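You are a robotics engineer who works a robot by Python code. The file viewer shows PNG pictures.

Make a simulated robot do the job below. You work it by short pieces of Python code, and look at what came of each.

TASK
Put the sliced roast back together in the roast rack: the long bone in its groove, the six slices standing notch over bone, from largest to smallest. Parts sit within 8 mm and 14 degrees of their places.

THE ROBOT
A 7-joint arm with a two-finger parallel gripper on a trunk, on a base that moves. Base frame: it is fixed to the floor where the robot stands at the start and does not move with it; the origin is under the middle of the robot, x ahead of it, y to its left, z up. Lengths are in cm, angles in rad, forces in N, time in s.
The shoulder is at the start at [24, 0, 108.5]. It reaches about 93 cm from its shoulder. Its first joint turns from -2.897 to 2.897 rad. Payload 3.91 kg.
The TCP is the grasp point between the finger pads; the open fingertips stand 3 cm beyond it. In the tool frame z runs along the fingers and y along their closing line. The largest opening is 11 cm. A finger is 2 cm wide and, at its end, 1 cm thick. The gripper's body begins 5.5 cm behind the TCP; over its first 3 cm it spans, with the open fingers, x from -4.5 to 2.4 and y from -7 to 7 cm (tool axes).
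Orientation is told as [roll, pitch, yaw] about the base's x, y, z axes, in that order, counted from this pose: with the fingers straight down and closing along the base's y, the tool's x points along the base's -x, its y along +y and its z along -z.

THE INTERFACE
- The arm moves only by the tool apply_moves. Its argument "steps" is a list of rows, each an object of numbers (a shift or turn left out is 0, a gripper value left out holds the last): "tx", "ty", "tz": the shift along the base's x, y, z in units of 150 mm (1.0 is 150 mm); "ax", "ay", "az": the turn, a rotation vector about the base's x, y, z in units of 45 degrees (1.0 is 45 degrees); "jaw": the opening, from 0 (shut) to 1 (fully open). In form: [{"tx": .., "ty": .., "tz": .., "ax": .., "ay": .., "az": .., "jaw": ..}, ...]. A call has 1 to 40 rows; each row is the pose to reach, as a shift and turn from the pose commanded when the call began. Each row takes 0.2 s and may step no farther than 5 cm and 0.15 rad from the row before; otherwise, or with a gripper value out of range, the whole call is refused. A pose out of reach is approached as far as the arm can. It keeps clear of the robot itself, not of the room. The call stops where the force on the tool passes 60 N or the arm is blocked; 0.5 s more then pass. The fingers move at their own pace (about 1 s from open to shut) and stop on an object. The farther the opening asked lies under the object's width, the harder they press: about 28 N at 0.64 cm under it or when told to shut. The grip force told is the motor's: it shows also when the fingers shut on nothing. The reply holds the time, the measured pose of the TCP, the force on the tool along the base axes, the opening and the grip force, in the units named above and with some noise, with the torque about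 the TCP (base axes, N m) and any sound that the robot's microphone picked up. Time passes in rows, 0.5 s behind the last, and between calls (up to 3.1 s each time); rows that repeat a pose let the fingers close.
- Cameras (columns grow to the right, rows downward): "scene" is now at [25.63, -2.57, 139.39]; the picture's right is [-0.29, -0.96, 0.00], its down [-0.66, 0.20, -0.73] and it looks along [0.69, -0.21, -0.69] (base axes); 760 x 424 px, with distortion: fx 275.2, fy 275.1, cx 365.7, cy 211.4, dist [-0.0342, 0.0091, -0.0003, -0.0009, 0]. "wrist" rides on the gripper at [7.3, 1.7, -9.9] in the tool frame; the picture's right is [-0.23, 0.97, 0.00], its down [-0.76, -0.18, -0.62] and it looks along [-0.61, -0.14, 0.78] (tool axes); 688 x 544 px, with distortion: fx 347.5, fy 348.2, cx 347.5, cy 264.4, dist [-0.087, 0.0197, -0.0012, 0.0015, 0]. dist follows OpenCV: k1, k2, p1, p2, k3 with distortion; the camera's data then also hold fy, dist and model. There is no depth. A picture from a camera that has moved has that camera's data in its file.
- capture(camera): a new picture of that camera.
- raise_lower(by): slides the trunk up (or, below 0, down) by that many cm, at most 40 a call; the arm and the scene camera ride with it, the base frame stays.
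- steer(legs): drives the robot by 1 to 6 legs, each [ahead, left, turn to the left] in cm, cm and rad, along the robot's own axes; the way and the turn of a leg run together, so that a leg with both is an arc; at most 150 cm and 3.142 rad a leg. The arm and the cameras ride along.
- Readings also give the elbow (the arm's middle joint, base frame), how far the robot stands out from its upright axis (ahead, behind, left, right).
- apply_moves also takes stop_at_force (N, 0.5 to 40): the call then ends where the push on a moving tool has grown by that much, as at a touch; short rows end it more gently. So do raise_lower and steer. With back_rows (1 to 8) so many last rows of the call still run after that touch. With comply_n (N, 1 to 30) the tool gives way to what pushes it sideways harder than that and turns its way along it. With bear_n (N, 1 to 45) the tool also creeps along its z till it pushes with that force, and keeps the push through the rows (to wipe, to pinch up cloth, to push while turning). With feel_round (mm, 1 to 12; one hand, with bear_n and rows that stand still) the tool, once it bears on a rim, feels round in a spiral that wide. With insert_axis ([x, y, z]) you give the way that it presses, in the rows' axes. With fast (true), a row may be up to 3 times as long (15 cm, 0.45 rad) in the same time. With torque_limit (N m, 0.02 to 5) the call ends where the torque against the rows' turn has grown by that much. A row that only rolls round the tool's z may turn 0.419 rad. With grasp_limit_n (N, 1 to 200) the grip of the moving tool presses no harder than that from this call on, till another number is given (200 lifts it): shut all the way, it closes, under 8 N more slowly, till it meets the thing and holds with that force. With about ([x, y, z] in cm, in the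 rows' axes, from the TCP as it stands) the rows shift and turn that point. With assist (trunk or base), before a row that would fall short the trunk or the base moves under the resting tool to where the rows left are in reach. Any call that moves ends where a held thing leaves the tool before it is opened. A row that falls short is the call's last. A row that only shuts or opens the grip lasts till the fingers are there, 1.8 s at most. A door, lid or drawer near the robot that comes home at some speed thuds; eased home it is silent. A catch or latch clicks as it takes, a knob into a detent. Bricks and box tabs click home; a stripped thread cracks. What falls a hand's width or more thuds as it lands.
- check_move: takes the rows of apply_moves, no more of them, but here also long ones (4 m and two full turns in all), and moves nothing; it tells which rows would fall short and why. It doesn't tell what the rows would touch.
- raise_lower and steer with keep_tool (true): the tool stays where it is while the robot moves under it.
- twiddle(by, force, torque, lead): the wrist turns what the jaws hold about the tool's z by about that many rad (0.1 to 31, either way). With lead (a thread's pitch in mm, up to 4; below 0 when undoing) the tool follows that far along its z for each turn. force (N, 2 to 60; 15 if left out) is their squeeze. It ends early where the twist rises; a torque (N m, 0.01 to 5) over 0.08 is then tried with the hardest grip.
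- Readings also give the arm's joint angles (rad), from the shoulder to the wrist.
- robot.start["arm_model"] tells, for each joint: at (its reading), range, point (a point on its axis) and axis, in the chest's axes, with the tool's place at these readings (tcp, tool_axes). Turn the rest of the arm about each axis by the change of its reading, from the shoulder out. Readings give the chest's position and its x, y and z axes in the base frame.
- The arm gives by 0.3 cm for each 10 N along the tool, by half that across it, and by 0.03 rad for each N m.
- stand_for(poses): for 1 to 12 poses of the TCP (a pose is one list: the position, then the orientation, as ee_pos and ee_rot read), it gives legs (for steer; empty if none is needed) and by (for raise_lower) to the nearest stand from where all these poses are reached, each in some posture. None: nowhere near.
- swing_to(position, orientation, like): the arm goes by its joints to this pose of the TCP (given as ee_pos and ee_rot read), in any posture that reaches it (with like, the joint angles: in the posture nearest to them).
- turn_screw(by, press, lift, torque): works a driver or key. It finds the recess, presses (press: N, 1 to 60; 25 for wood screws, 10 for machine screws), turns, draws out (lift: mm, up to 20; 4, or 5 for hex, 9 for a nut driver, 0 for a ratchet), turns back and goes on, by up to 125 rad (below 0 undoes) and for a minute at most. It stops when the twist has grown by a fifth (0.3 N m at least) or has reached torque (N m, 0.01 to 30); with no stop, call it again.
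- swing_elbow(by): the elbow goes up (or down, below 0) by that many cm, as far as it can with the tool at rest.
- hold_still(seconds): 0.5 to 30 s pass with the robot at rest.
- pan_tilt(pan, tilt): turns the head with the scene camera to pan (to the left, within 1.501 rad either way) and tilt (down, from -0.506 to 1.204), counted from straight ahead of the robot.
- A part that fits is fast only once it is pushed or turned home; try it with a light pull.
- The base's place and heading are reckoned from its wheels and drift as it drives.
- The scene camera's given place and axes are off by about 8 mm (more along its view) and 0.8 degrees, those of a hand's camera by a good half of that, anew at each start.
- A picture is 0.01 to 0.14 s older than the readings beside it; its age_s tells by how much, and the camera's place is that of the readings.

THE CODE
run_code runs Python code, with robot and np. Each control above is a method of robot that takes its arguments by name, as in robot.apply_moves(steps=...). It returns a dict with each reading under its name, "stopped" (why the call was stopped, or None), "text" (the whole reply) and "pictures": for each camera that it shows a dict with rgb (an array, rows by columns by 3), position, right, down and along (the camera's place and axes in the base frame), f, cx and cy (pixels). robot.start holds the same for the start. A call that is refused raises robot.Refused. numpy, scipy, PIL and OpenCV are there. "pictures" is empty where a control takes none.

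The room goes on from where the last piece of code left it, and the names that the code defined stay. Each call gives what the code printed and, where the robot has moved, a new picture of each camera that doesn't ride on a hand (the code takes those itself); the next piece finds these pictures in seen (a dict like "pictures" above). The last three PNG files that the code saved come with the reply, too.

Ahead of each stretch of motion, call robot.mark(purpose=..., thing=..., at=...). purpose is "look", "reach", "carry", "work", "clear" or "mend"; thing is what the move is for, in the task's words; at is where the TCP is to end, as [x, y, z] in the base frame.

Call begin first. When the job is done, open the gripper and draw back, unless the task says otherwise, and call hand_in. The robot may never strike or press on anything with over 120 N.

Request:
begin()

```text
The code runs in /workdir/runs/start0.
clock: 0.0
ee_pos: [53.24, -16.13, 119.98]
ee_rot: [0.001, 0.001, 0.001]
wrist_force: [-0.7, 0.0, 0.4]
moment: [0.01, -0.01, 0.02]
opening: 11.01
gripper_force: 0.0
joint angles: [-0.588, 1.941, 0.881, 1.951, 0.913, 1.998, 1.497]
elbow: [53.18, 15.98, 123.67]
trunk travel left (down, up): [-60.0, 8.2]
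robot x, y, heading: [0.19, -0.05, 0.001]
stands out: [60.9, 34.0, 34.0, 34.0]
chest position: [14.09, 0.1, 108.54]
chest axes: [[1.0, 0.0, 0.0], [0.0, 1.0, 0.0], [0.0, 0.0, 1.0]]
head pan, tilt: [-0.29, 0.759]
at 0 s; pictures: scene
```

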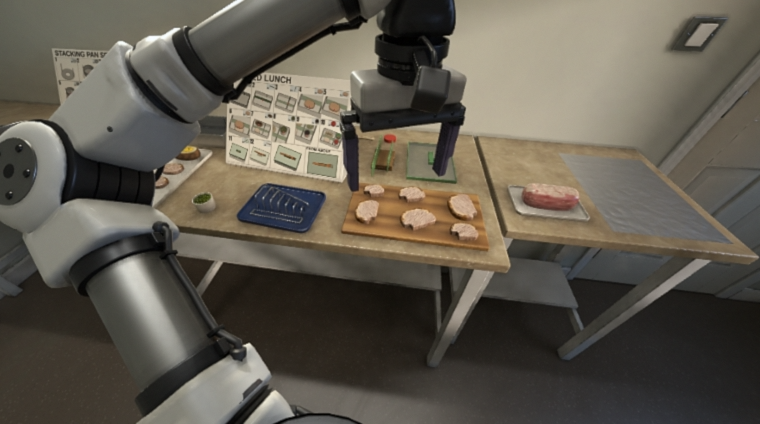

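```python
from PIL import Image
import cv2
print(robot.start.keys())
print(robot.start['arm_model'])
def save(p,name,scale=1,crop=None):
    im=Image.fromarray(p['rgb'])
    if crop: im=im.crop(crop)
    if scale!=1: im=im.resize((int(im.width*scale),int(im.height*scale)),Image.LANCZOS)
    im.save(name)
s=robot.capture(camera='scene'); w=robot.capture(camera='wrist')
print(s.keys(), s['text']); print(w['text'])
S0=s['pictures']['scene']; W0=w['pictures']['wrist']
print({k:v for k,v in S0.items() if k!='rgb'})
print({k:v for k,v in W0.items() if k!='rgb'})
save(S0,'s0.png',4,(200,100,520,290)); save(W0,'w0.png',1.5)
```

```text
dict_keys(['stopped', 'text', 'clock', 'ee_pos', 'ee_rot', 'wrist_force', 'moment', 'opening', 'gripper_force', 'joint angles', 'elbow', 'trunk travel left (down, up)', 'robot x, y, heading', 'stands out', 'chest position', 'chest axes', 'head pan, tilt', 'pictures', 'arm_model'])
{'at': [-0.5887, 1.9415, 0.88191, 1.9511, 0.91246, 1.9991, 1.49697], 'range': [[-2.86234, 2.86234], [-1.15192, 2.16421], [-2.56563, 2.56563], [0.03491, 2.56563], [-2.86234, 2.86234], [-2.00713, 2.00713], [-3.00197, 3.00197]], 'point': [[10.0, 0.0, 10.0], [10.0, 0.0, 0.0], [18.37, 5.59, 3.91], [38.74, 15.92, 15.13], [40.81, 6.16, 21.89], [39.16, -16.05, 32.06], [39.16, -16.05, 25.06]], 'axis': [[0.0, 0.0, -1.0], [0.5553, -0.8316, 0.0], [0.7751, 0.5176, 0.3623], [0.5856, -0.3733, -0.7195], [-0.0675, -0.907, 0.4157], [0.9972, -0.0743, -0.0001], [-0.0001, -0.0004, -1.0]], 'slides': [False, False, False, False, False, False, False], 'tcp': [39.16, -16.06, 11.56], 'tool_axes': [[-1.0, 0.0005, 0.0001], [0.0005, 1.0, -0.0004], [-0.0001, -0.0004, -1.0]]}
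dict_keys(['stopped', 'text', 'taken', 'pictures']) taken
taken
{'position': array([ 25.63,  -2.57, 139.39]), 'right': array([-0.2854, -0.9584,  0.    ]), 'down': array([-0.66  ,  0.1965, -0.7251]), 'along': array([ 0.695 , -0.207 , -0.6886]), 'f': 275.2, 'cx': 365.7, 'cy': 211.4, 'fy': 275.1, 'dist': array([-0.0342,  0.0091, -0.0003, -0.0009,  0.    ]), 'model': 'radial', 'age_s': 0.038}
{'position': array([ 45.91, -14.46, 129.84]), 'right': array([ 2.277e-01,  9.737e-01, -5.000e-04]), 'down': array([ 0.7606, -0.1775,  0.6244]), 'along': array([ 0.6079, -0.1427, -0.7811]), 'f': 347.5, 'cx': 347.5, 'cy': 264.4, 'fy': 348.2, 'dist': array([-0.087 ,  0.0197, -0.0012,  0.0015,  0.    ]), 'model': 'radial', 'age_s': 0.052}
at 0 s; pictures: s0.png, w0.png
```

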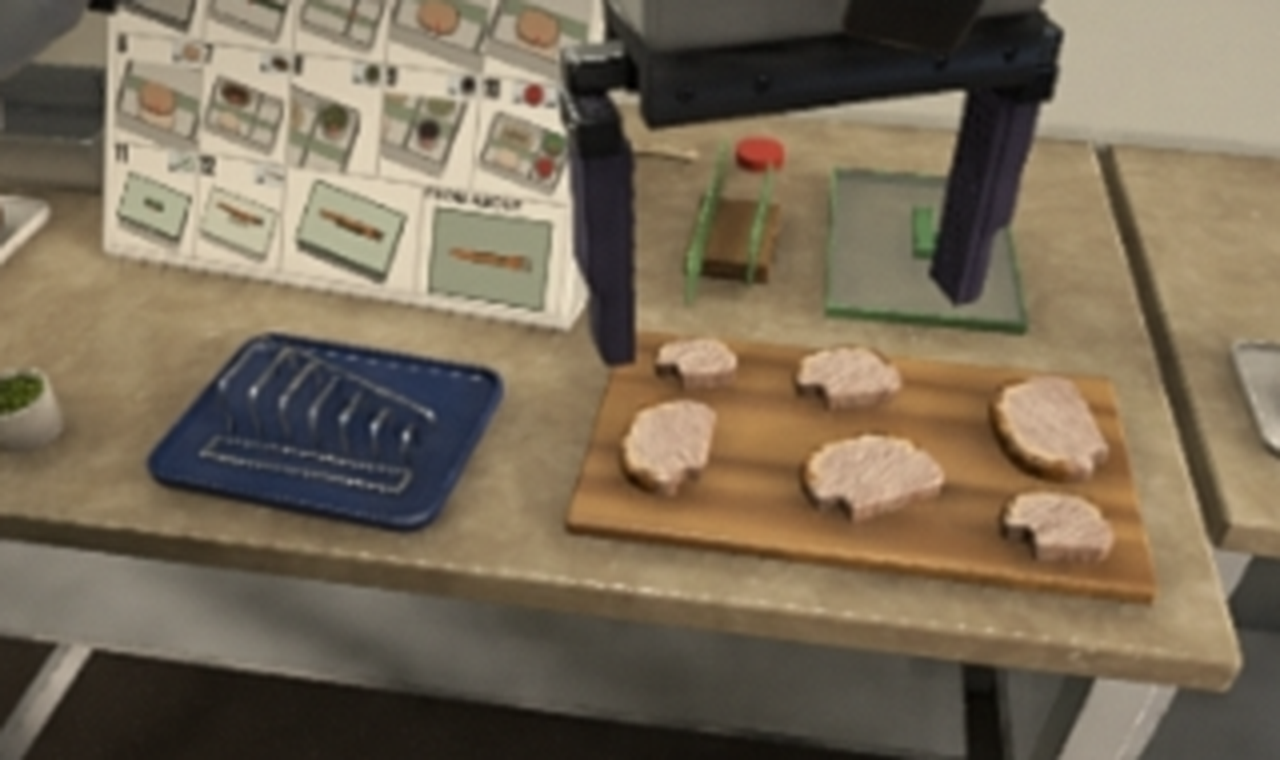

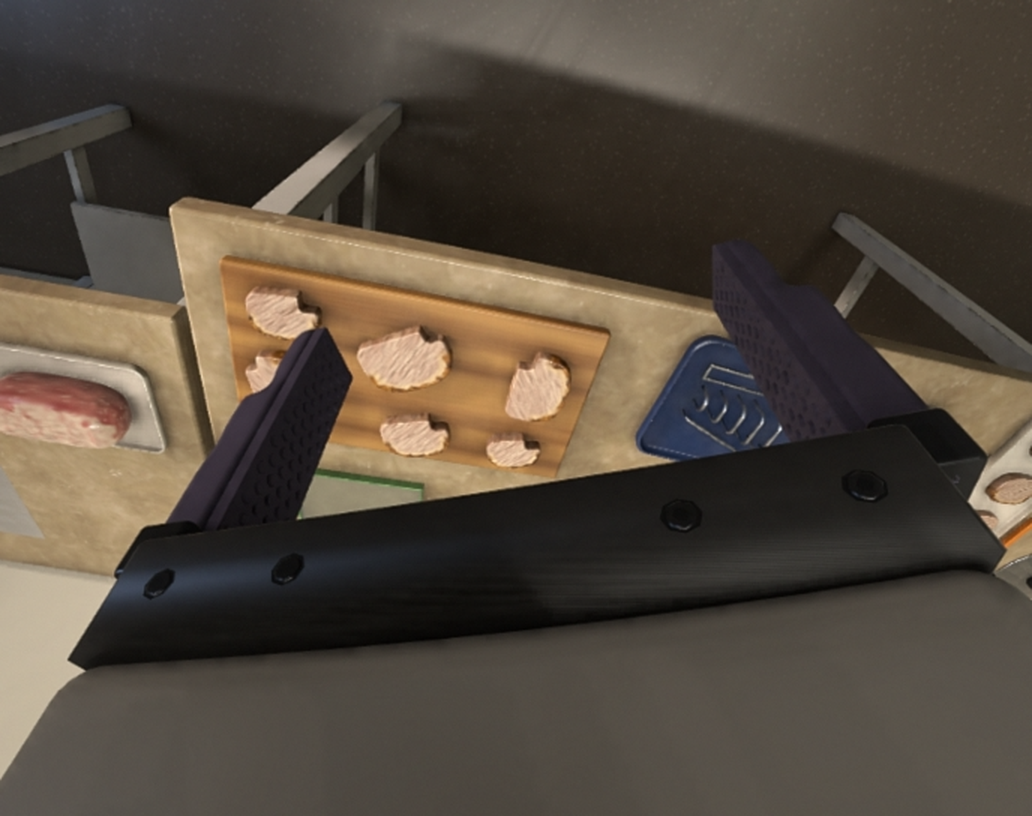

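```python
save(S0,'s0.png',2); save(S0,'s1.png',6,(130,120,340,250)); save(S0,'s2.png',7,(320,110,500,260))
```

```text
at 0 s; pictures: s0.png, s1.png, s2.png
```

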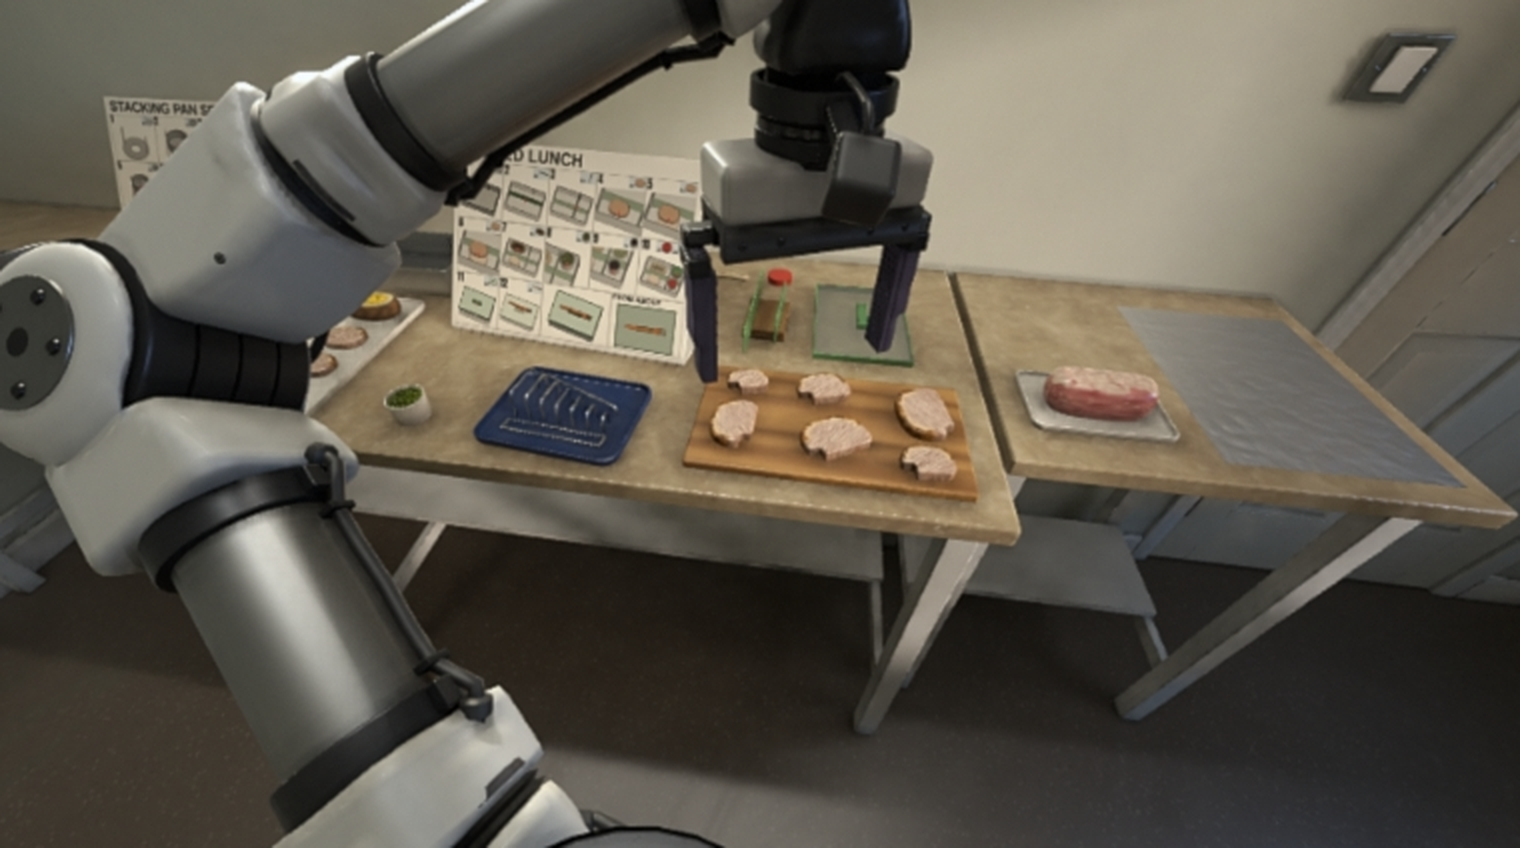

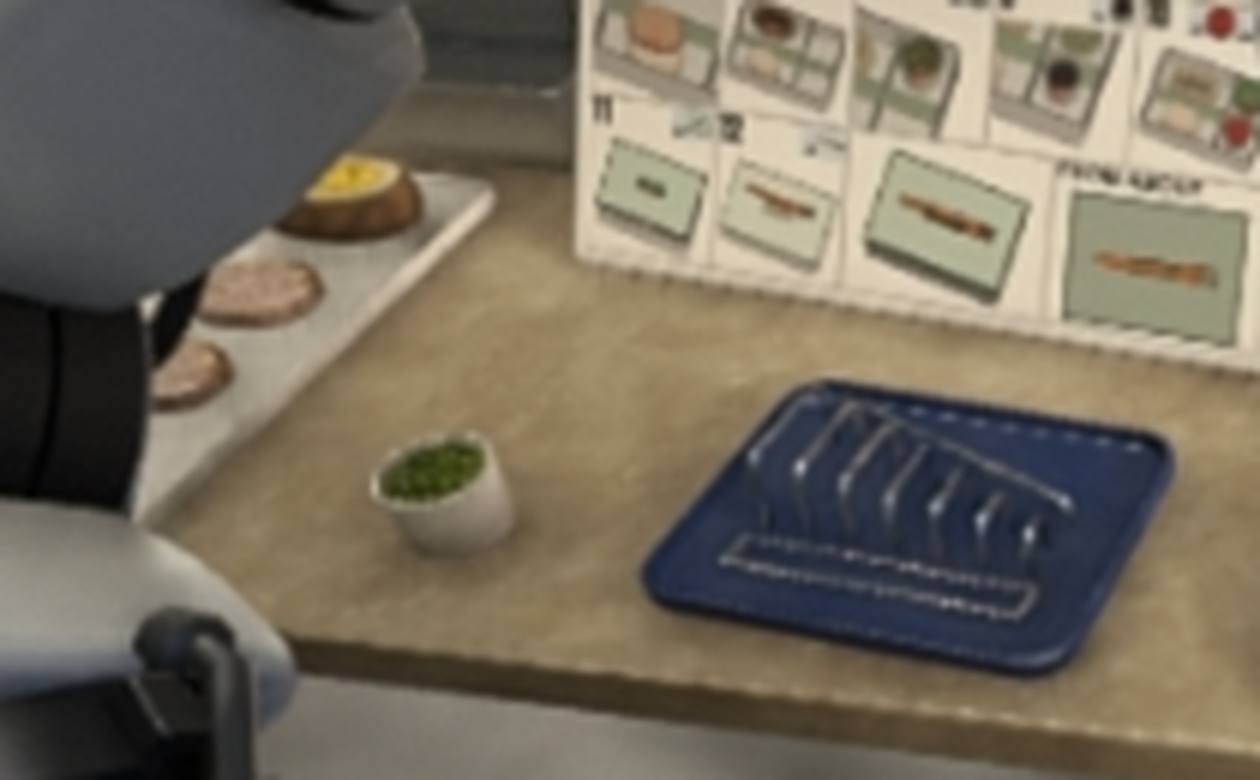

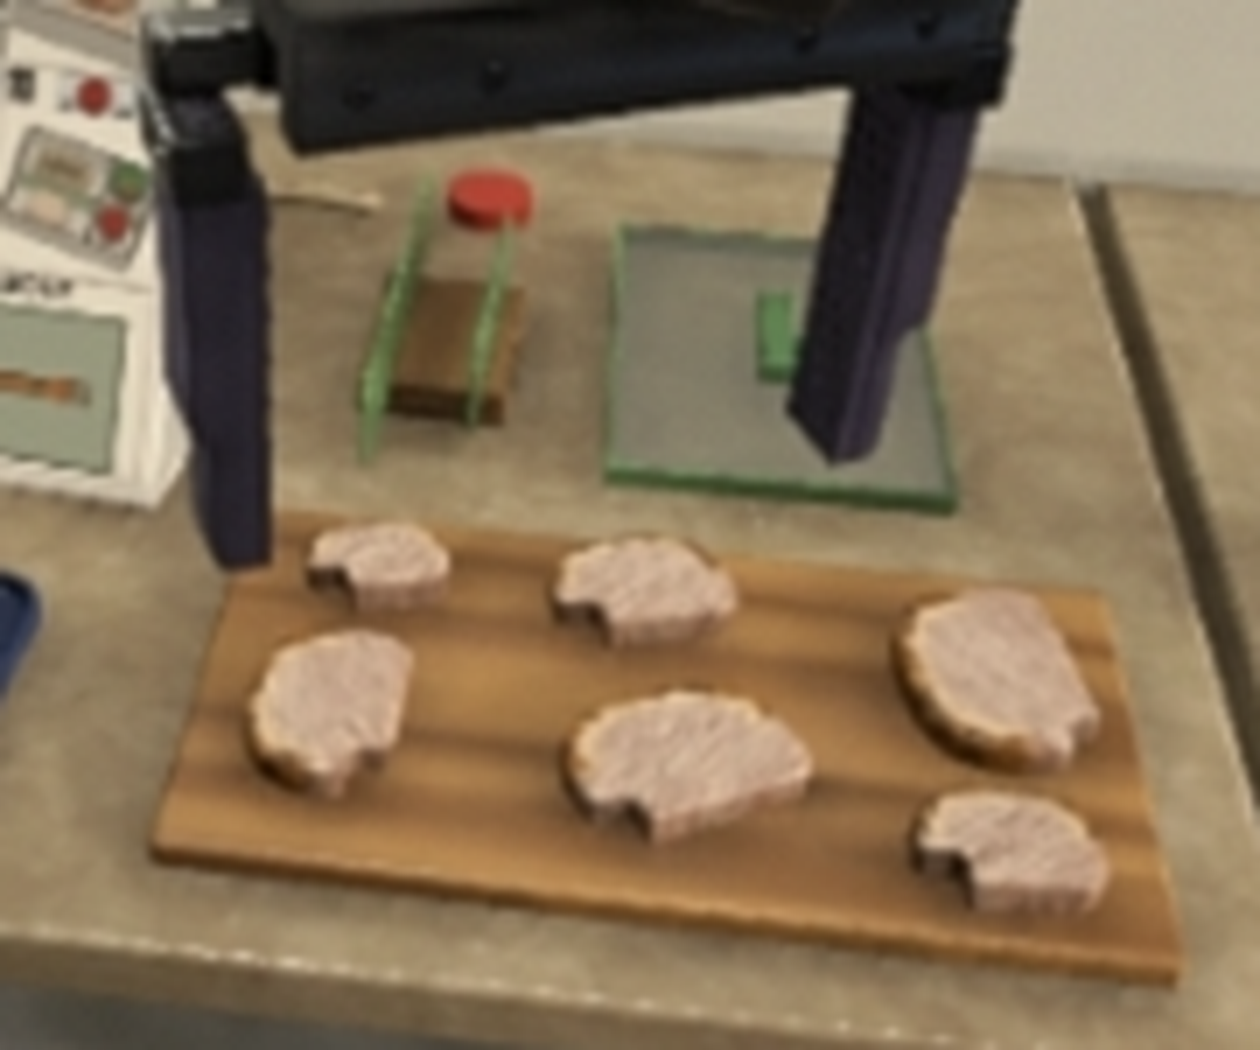

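```python
from scipy.spatial.transform import Rotation as Rot
def K(p): return np.array([[p['f'],0,p['cx']],[0,p.get('fy',p['f']),p['cy']],[0,0,1.]])
def Rc(p): return np.array([p['right'],p['down'],p['along']]).T
def ray(p,uv):
    n=cv2.undistortPointsIter(np.array(uv,float).reshape(-1,1,2),K(p),np.array(p['dist'],float),None,None,(3,50,1e-9)).reshape(-1,2)
    d=np.c_[n,np.ones(len(n))]@Rc(p).T
    d/=np.linalg.norm(d,axis=1,keepdims=True)
    return d[0] if np.ndim(uv)==1 else d
def onz(p,uv,z):
    d=ray(p,uv); o=np.array(p['position'])
    t=(z-o[2])/d[...,2]
    return o+d*np.asarray(t)[...,None]
def proj(p,X):
    X=np.array(X,float); c=(X.reshape(-1,3)-p['position'])@Rc(p)
    uv=cv2.projectPoints(c,np.zeros(3),np.zeros(3),K(p),np.array(p['dist'],float))[0].reshape(-1,2)
    return uv[0] if X.ndim==1 else uv
def tri(obs):
    A=np.zeros((3,3));b=np.zeros(3)
    for p,uv in obs:
        d=ray(p,uv);M=np.eye(3)-np.outer(d,d);A+=M;b+=M@p['position']
    X=np.linalg.solve(A,b)
    return X,[np.round(proj(p,X)-uv,1) for p,uv in obs]
np.set_printoptions(precision=2,suppress=True,linewidth=160)
print(tri([(S0,(342,231)),(W0,(609/1.5,333/1.5))]))
print(tri([(S0,(488.5,248)),(W0,(223/1.5,260/1.5))]))
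print(tri([(S0,(509,266)),(W0,(172/1.5,208/1.5))]))
print(tri([(S0,(407,179)),(W0,(423/1.5,487/1.5))]))
```

```text
(array([ 77.45, -11.58,  81.75]), [array([1.9, 1.1]), array([3.1, 2. ])])
(array([ 58.32, -45.  ,  85.77]), [array([ 2.1, -0.9]), array([ 4.1, -1. ])])
(array([ 53.11, -48.06,  83.95]), [array([ 2.5, -1.1]), array([ 4.9, -1.3])])
(array([102.21, -42.62,  75.86]), [array([1.8, 0.2]), array([3. , 0.5])])
at 0 s; pictures: none, as the robot has not moved
```

```python
for z in (80,84):
  print('z',z)
  for n,uv in dict(rack=(282,207),rFL=(237,217),rFR=(305,233),rBR=(326,193),rBL=(265,183),bFL=(342,231),bFR=(488.5,248),bBR=(478,194),tFR=(509,266),tFL=(180,229),thing=(370,138),cup=(205,210),tray=(210,151),sign1=(226,164),sign2=(342,182),tBR=(475,136)).items():
    print(n,onz(S0,uv,z))
```

```text
z 80
rack [95.16  4.62 80.  ]
rFL [94.49 18.36 80.  ]
rFR [81.87 -0.97 80.  ]
rBR [ 98.04 -10.16  80.  ]
rBL [109.68   9.5   80.  ]
bFL [ 79.59 -11.43  80.  ]
bFR [ 61.75 -48.81  80.  ]
bBR [ 82.92 -59.26  80.  ]
tFR [ 54.97 -50.44  80.  ]
tFL [94.01 34.61 80.  ]
thing [129.71 -35.54  80.  ]
cup [100.76  28.37  80.  ]
tray [138.65  30.85  80.  ]
sign1 [126.49  23.73  80.  ]
sign2 [102.42 -16.71  80.  ]
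tBR [118.43 -81.05  80.  ]
z 84
rack [90.48  4.14 84.  ]
rFL [89.85 16.95 84.  ]
rFR [78.08 -1.08 84.  ]
rBR [93.16 -9.65 84.  ]
rBL [104.02   8.68  84.  ]
bFL [ 75.95 -10.83  84.  ]
bFR [ 59.32 -45.7   84.  ]
bBR [ 79.06 -55.44  84.  ]
tFR [ 53.   -47.22  84.  ]
tFL [89.41 32.1  84.  ]
thing [122.7  -33.32  84.  ]
cup [95.7  26.29 84.  ]
tray [131.04  28.6   84.  ]
sign1 [119.7   21.96  84.  ]
sign2 [ 97.25 -15.75  84.  ]
tBR [112.18 -75.77  84.  ]
at 0 s; pictures: none, as the robot has not moved
```

```python
def cap(cam,n=1):
    ps=[robot.capture(camera=cam)['pictures'][cam] for _ in range(n)]
    p=dict(ps[-1]); p['rgb']=np.mean([q['rgb'].astype(float) for q in ps],0).round().astype(np.uint8)
    return p
S0=cap('scene',6); W0=cap('wrist',6)
save(S0,'s1.png',12,(330,115,420,175)); save(W0,'w1.png',5,(410,190,688,410)); save(S0,'s2.png',6,(0,40,220,220))
```

```text
at 0 s; pictures: s1.png, w1.png, s2.png
```

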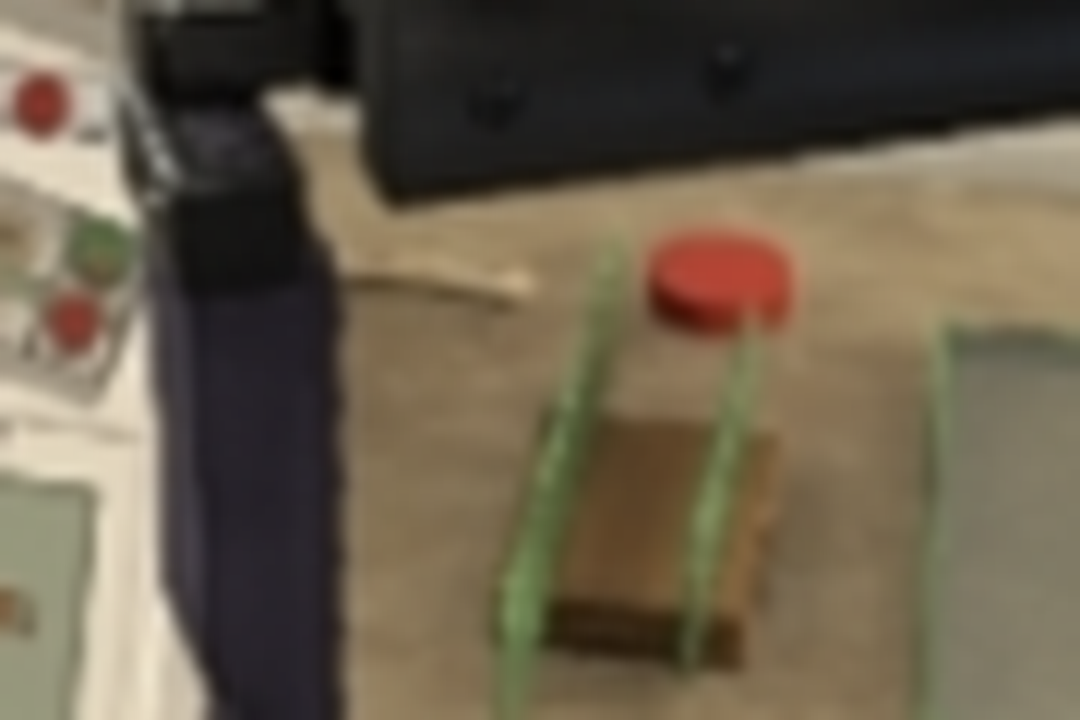

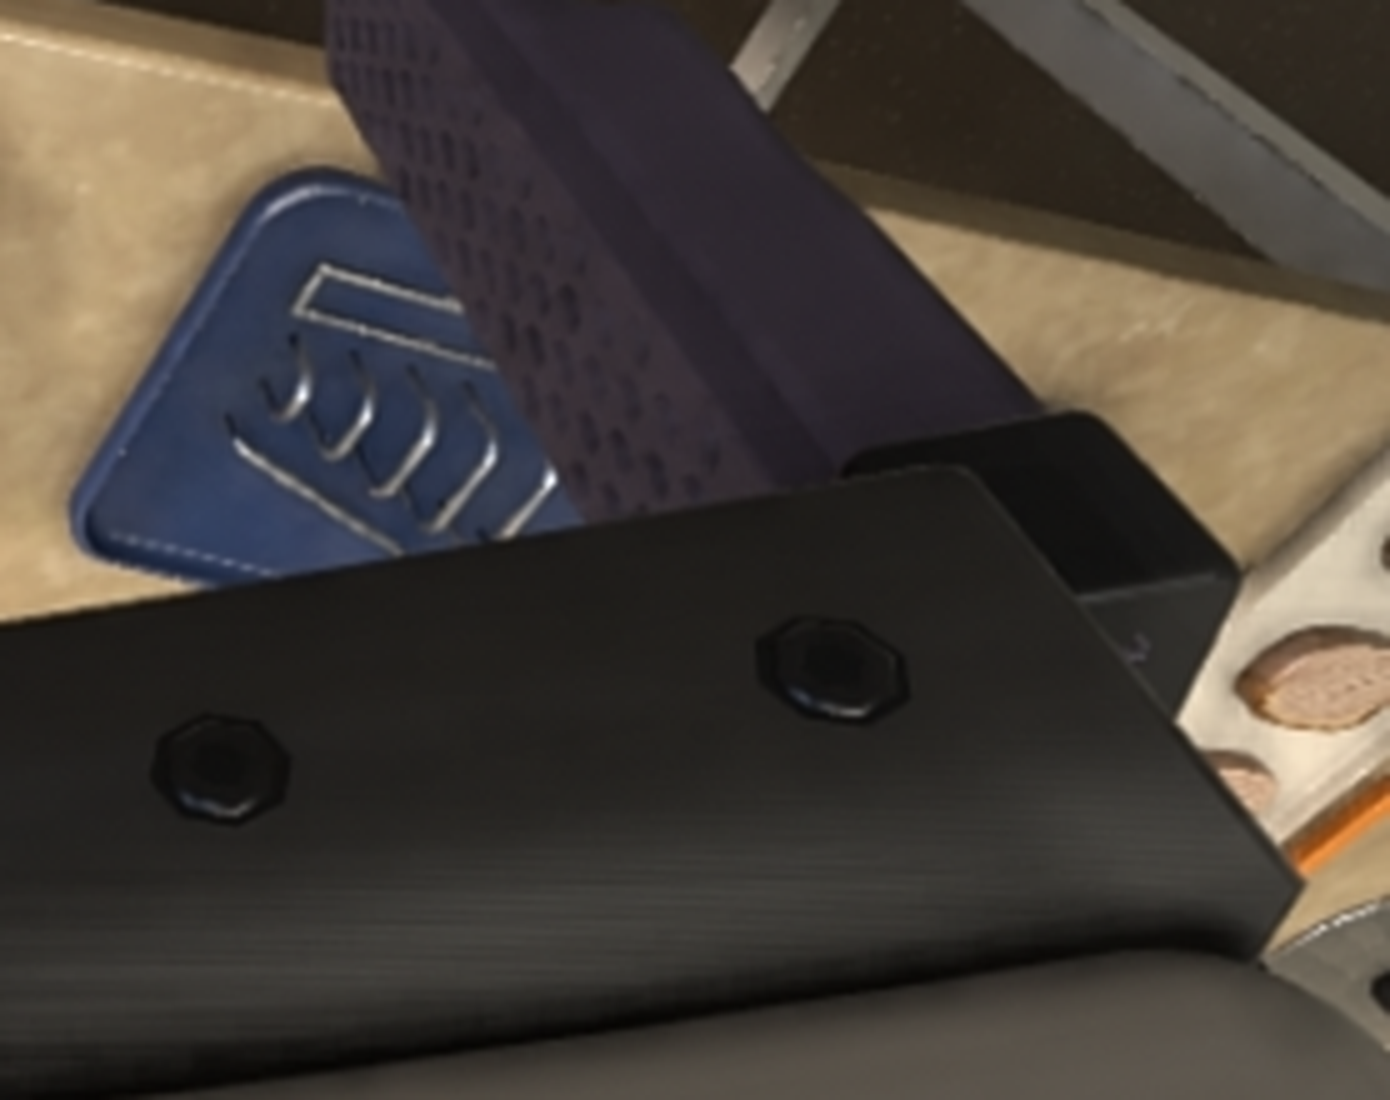

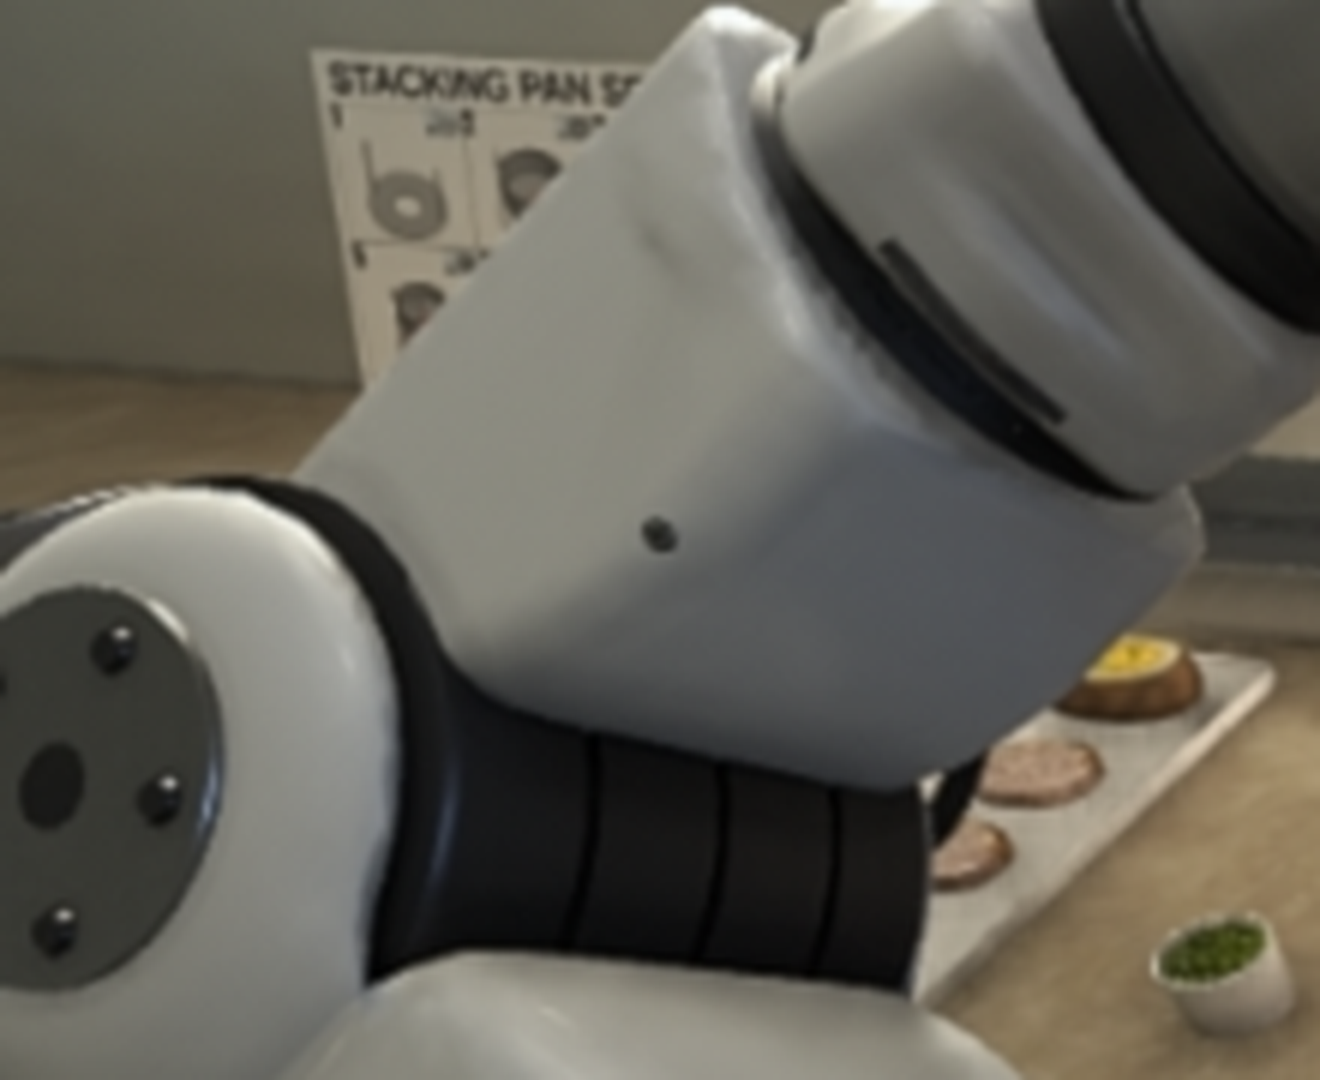

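```python
robot.mark(purpose='reach',thing='long bone',at=[70.5,-41,120])
r=robot.steer(legs=[[29,1.8,-0.43]])
print(r['text'])
S1=cap('scene',4); W1=cap('wrist',4)
save(S1,'s1.png',2); save(W1,'w1.png',2)
```

```text
clock: 2.3
ee_pos: [70.42, -41.11, 120.09]
ee_rot: [0.0, -0.001, -0.43]
wrist_force: [-0.6, 0.6, -0.2]
moment: [0.0, -0.03, 0.03]
opening: 11.01
gripper_force: 0.1
joint angles: [-0.588, 1.941, 0.881, 1.951, 0.913, 1.998, 1.497]
elbow: [83.07, -11.68, 123.55]
trunk travel left (down, up): [-60.0, 8.2]
robot x, y, heading: [28.65, -4.36, -0.429]
stands out: [60.9, 34.0, 34.0, 34.0]
chest position: [41.32, -10.16, 108.47]
chest axes: [[0.9091, -0.4165, -0.0003], [0.4165, 0.9091, 0.0], [0.0003, -0.0001, 1.0]]
head pan, tilt: [-0.29, 0.759]
at 2 s; pictures: scene, s1.png, w1.png
```

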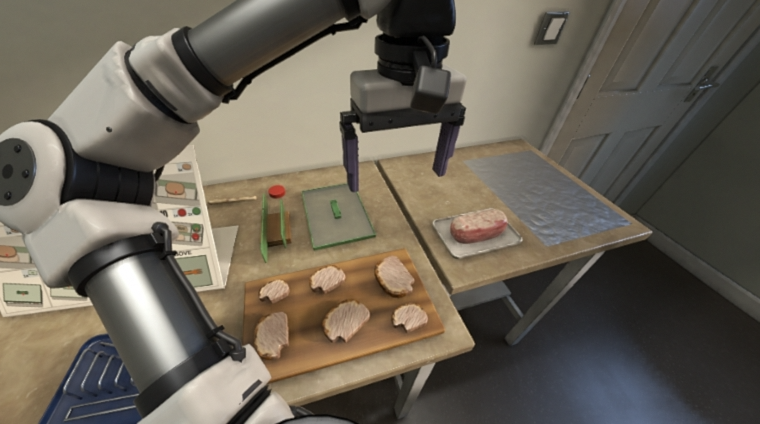

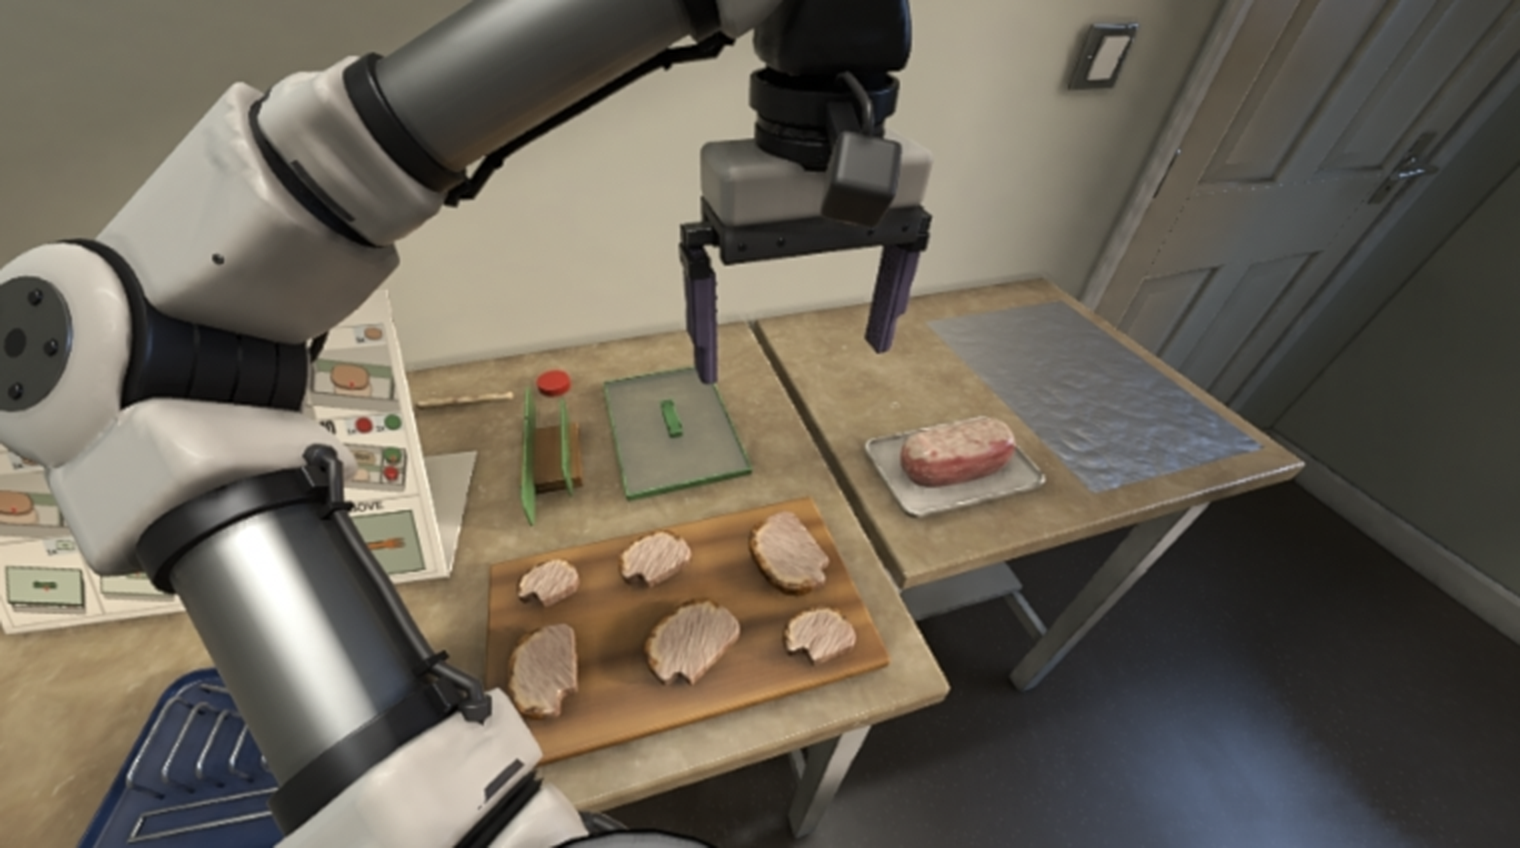

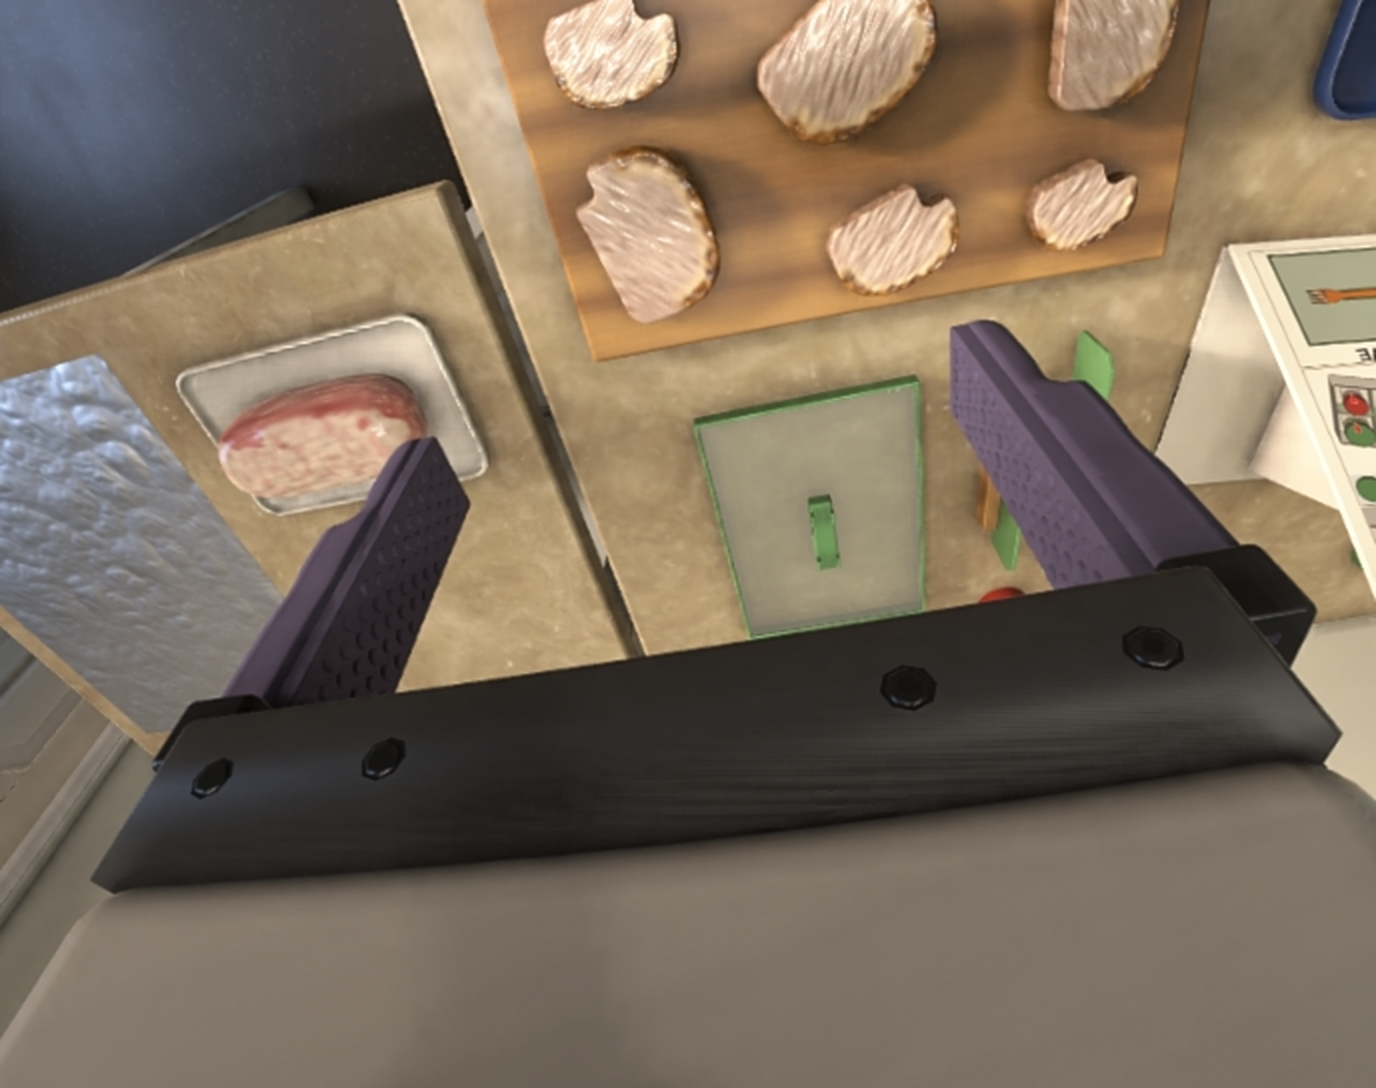

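```python
TH=-0.43
U=np.array([np.cos(TH),np.sin(TH),0]);V=np.array([-np.sin(TH),np.cos(TH),0]);Z=np.array([0,0,1.])
RT=np.array([U,V,Z]).T
def tt(X): return np.array(X)@RT      # base -> table frame
def bb(X): return np.array(X)@RT.T    # table -> base
def T(name,obs):
    X,e=tri(obs); print(name,tt(X),e); return X
T('bBR',[(S0,(477.5,194)),(S1,(405.5,249)),(W1,(298,179.5))])
T('bBR w',[(S1,(405.5,249)),(W1,(298,179.5))])
T('bBL',[(W0,(555/1.5,477/1.5)),(S1,(245.5,282)),(W1,(582,127.5))])
T('bBL w',[(W0,(555/1.5,477/1.5)),(W1,(582,127.5))])
T('bFR',[(S0,(488.5,248)),(W0,(223/1.5,260/1.5)),(S1,(444,331))])
T('sign BR',[(S0,(342,182)),(S1,(225,288)),(W1,(614,122))])
T('lid FL',[(S0,(407,179)),(W0,(423/1.5,487/1.5)),(S1,(313.5,248)),(W1,(458.5,190))])
T('bone R',[(S0,(374.5,138.8)),(S1,(256,198))])
T('tFR',[(S0,(510,266)),(W0,(172/1.5,208/1.5)),(S1,(474,344))])
save(S1,'s1.png',8,(170,130,330,300))
```

```text
bBR [ 91.8  -16.54  86.22] [array([1.1, 0.7]), array([ 1.2, -1.4]), array([ 5.1, -1.3])]
bBR w [ 93.   -17.46  83.82] [array([1.8, 0.2]), array([3.2, 0.6])]
bBL [92.89 20.23 86.4 ] [array([ 4.8, -0.8]), array([ 5.8, -1.9]), array([3.7, 0.4])]
bBL w [92.31 19.14 87.34] [array([0.1, 0.1]), array([-0.2, -0.1])]
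bFR [ 70.26 -15.39  87.72] [array([ 0.7, -1.7]), array([ 5.3, -3.9]), array([ 1.8, -1.7])]
sign BR [94.06 26.06 84.24] [array([-0.1,  1.1]), array([ 2.6, -0.8]), array([5.5, 0.9])]
lid FL [99.47  4.63 84.64] [array([ 1.5, -1.2]), array([ 5.5, -2.5]), array([ 3.5, -0.5]), array([2.9, 1.3])]
bone R [123.11  19.02  85.18] [array([-0.6, -0.3]), array([0.9, 0.2])]
tFR [ 67.05 -20.4   85.76] [array([ 0.6, -1.8]), array([ 4.7, -4.7]), array([ 1.3, -2.1])]
at 2 s; pictures: s1.png
```

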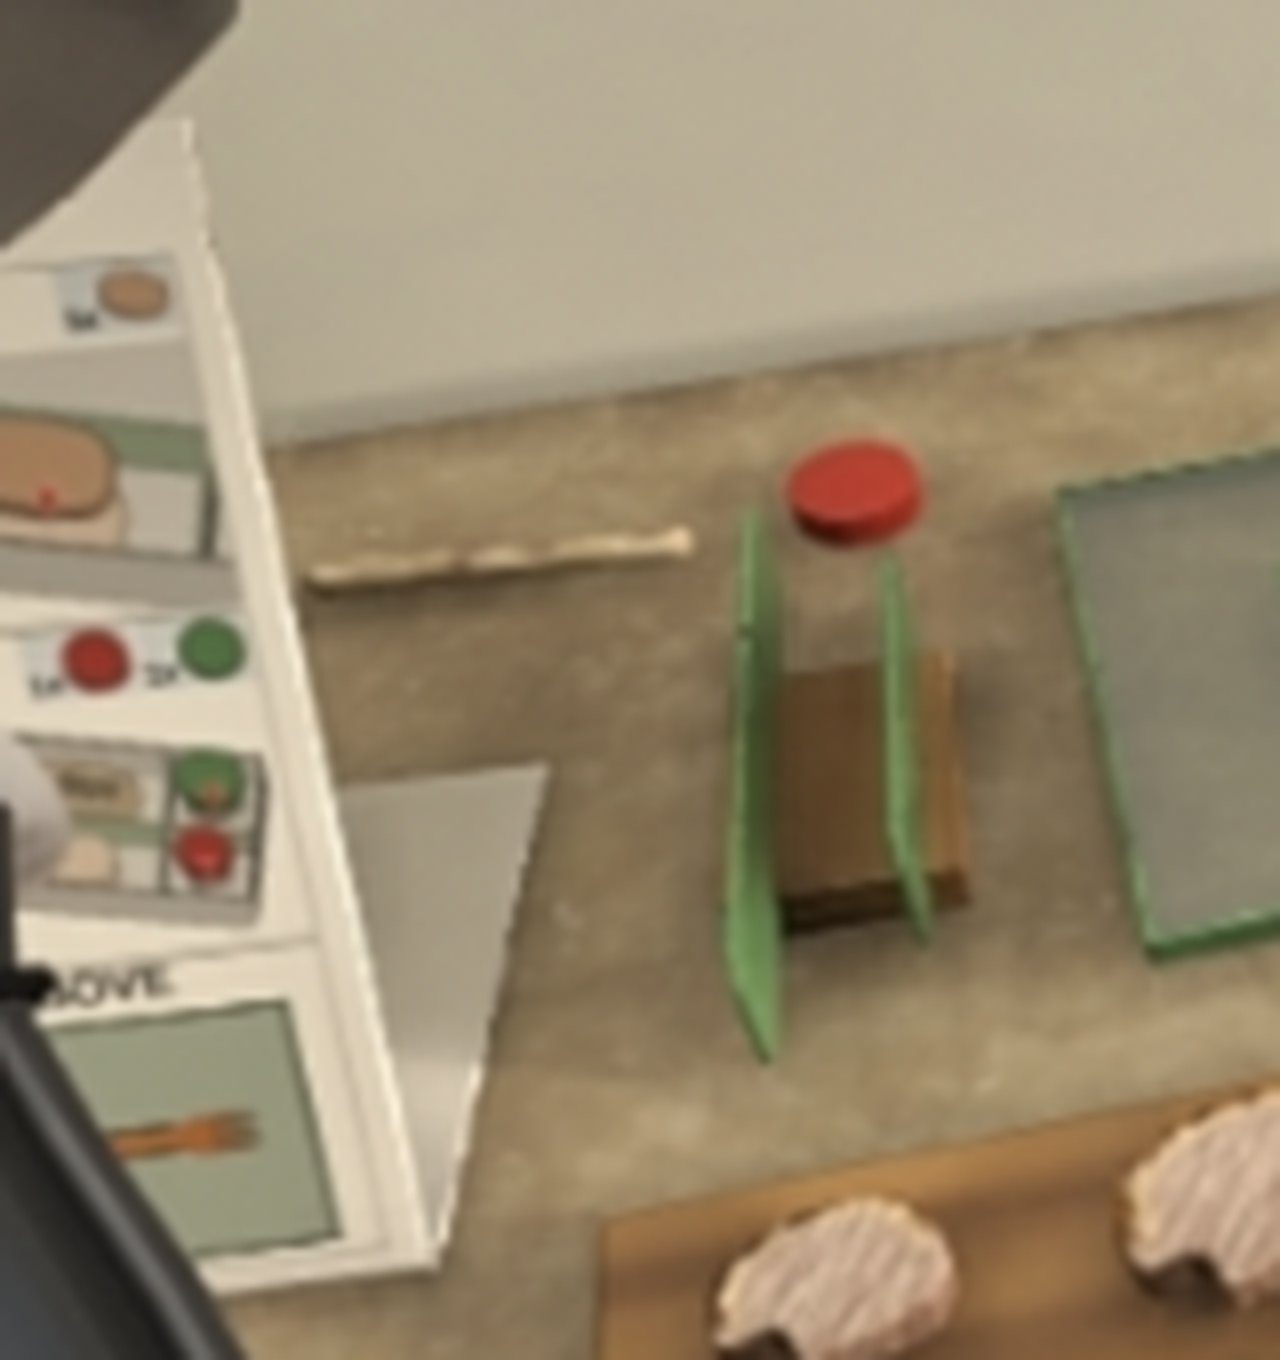

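```python
from scipy.optimize import least_squares
AM=robot.start['arm_model']
q0=np.array(AM['at']);PTS=np.array(AM['point']);AX=np.array(AM['axis']);AX/=np.linalg.norm(AX,axis=1,keepdims=True);RNG=np.array(AM['range'])
RREF=np.diag([-1.,1,-1])
def Rtool(rpy): return Rot.from_euler('xyz',rpy).as_matrix()@RREF
def rpy_of(R): return Rot.from_matrix(R@RREF.T).as_euler('xyz')
ST=r
def fk(q,st=None,dz=0,shift=(0,0,0)):
    st=st or ST
    R=np.eye(3);t=np.zeros(3);pts=[]
    for i in range(7):
        pts.append(R@PTS[i]+t)
        Ri=Rot.from_rotvec(AX[i]*(q[i]-q0[i])).as_matrix()
        t=t+R@(PTS[i]-Ri@PTS[i]);R=R@Ri
    C=np.array(st['chest axes']).T;c=np.array(st['chest position'])+[0,0,dz]+np.array(shift)
    return C@(R@AM['tcp']+t)+c, C@R@np.array(AM['tool_axes']).T, np.array(pts)@C.T+c
def ik(p,R,qs,w=0.05,**k):
    def f(q):
        pp,RR,_=fk(q,**k)
        return np.r_[pp-p,20*Rot.from_matrix(RR@R.T).as_rotvec(),w*(q-qs)]
    s=least_squares(f,np.clip(qs,RNG[:,0]+.011,RNG[:,1]-.011),bounds=(RNG[:,0]+.01,RNG[:,1]-.01))
    return s.x,np.linalg.norm(s.fun[:6])
print(fk(np.array(ST['joint angles']))[:2], Rtool(ST['ee_rot']))
def Rh(yaw,pitch=0,roll=0):  # table-frame yaw; pitch>0: fingers point to the camera's side
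    return Rot.from_euler('ZYX',[TH+yaw,pitch,roll]).as_matrix()@RREF
T('signtop',[(S0,(350,80)),(S1,(193.5,145))])
print('leg',tt(onz(S0,(432,366),0)),tt(onz(S1,(400,418),0)))
for uv in [(208,202.5),(256,198)]: print('bone',tt(onz(S1,uv,85.6)))
sl=dict(A=(274,291),B=(328,279),C=(395,275),D=(272,335),E=(346,320),F=(410,317))
for k,uv in sl.items(): print(k,tt(onz(S1,uv,88.3)))
print('groove',tt(onz(S1,(67,409),86)),tt(onz(S1,(64,421),86)),tt(onz(S0,(302,218),86)),tt(onz(S0,(253,209.5),86)))
print(Rh(0,0.78).T, Rh(np.pi/2,-0.78).T@RT)
```

```text
(array([ 70.21, -41.11, 120.04]), array([[-0.91,  0.42, -0.  ],
       [ 0.42,  0.91, -0.  ],
       [-0.  , -0.  , -1.  ]])) [[-0.91  0.42  0.  ]
 [ 0.42  0.91 -0.  ]
 [-0.    0.   -1.  ]]
signtop [112.32  25.55 110.47] [array([0.5, 0.4]), array([-1. , -0.4])]
leg [ 70.45 -16.37   0.  ] [ 70.7  -14.63   0.  ]
bone [124.72  32.99  85.6 ]
bone [122.73  19.19  85.6 ]
A [87.44 15.15 88.3 ]
B [87.13  3.84 88.3 ]
C [ 83.98 -10.3   88.3 ]
D [78.24 16.04 88.3 ]
E [77.2   2.28 88.3 ]
F [74.24 -9.68 88.3 ]
groove [76.3  49.39 86.  ] [74.58 49.08 86.  ] [74.97 33.21 86.  ] [76.31 48.14 86.  ]
[[-0.65  0.3   0.7 ]
 [ 0.42  0.91  0.  ]
 [-0.64  0.29 -0.71]] [[ 0.   -0.71 -0.7 ]
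 [-1.   -0.    0.  ]
 [ 0.    0.7  -0.71]]
at 2 s; pictures: none, as the robot has not moved
```

```python
from PIL import ImageDraw
def rect(p,u0,u1,v0,v1,z,s=20,grid=1,lab=2):
    # top view: up=+u, left=+v
    us=u1-(np.arange(int((u1-u0)*s))+.5)/s; vs=v1-(np.arange(int((v1-v0)*s))+.5)/s
    UU,VV=np.meshgrid(us,vs,indexing='ij')
    X=bb(np.stack([UU,VV,np.full_like(UU,z)],-1).reshape(-1,3))
    c=(X-p['position'])@Rc(p); x=c[:,0]/c[:,2]; y=c[:,1]/c[:,2]; r2=x*x+y*y
    k1,k2,p1,p2,_=p['dist']; d=1+k1*r2+k2*r2*r2
    xd=x*d+2*p1*x*y+p2*(r2+2*x*x); yd=y*d+p1*(r2+2*y*y)+2*p2*x*y
    mx=(p['f']*xd+p['cx']).reshape(UU.shape).astype(np.float32); my=(p['fy']*yd+p['cy']).reshape(UU.shape).astype(np.float32)
    a=cv2.remap(p['rgb'],mx,my,cv2.INTER_CUBIC)
    if not grid: return a
    im=Image.fromarray(a);dr=ImageDraw.Draw(im)
    for u in np.arange(np.ceil(u0),u1,grid):
        for v in np.arange(np.ceil(v0),v1,grid):
            x,y=(v1-v)*s,(u1-u)*s; dr.ellipse([x-1,y-1,x+1,y+1],fill=(0,255,255))
    for u in range(int(np.ceil(u0)),int(u1)+1):
        if u%lab==0: dr.text((2,(u1-u)*s-5),str(u),fill=(255,255,0))
    for v in range(int(np.ceil(v0)),int(v1)+1):
        if v%lab==0: dr.text(((v1-v)*s-5,2),str(v),fill=(255,255,0))
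    return im
rect(S1,66,96,-20,24,88.3,28).save('a.png'); rect(W1,66,96,-20,24,88.3,28).save('b.png')
```

```text
at 2 s; pictures: a.png, b.png
```

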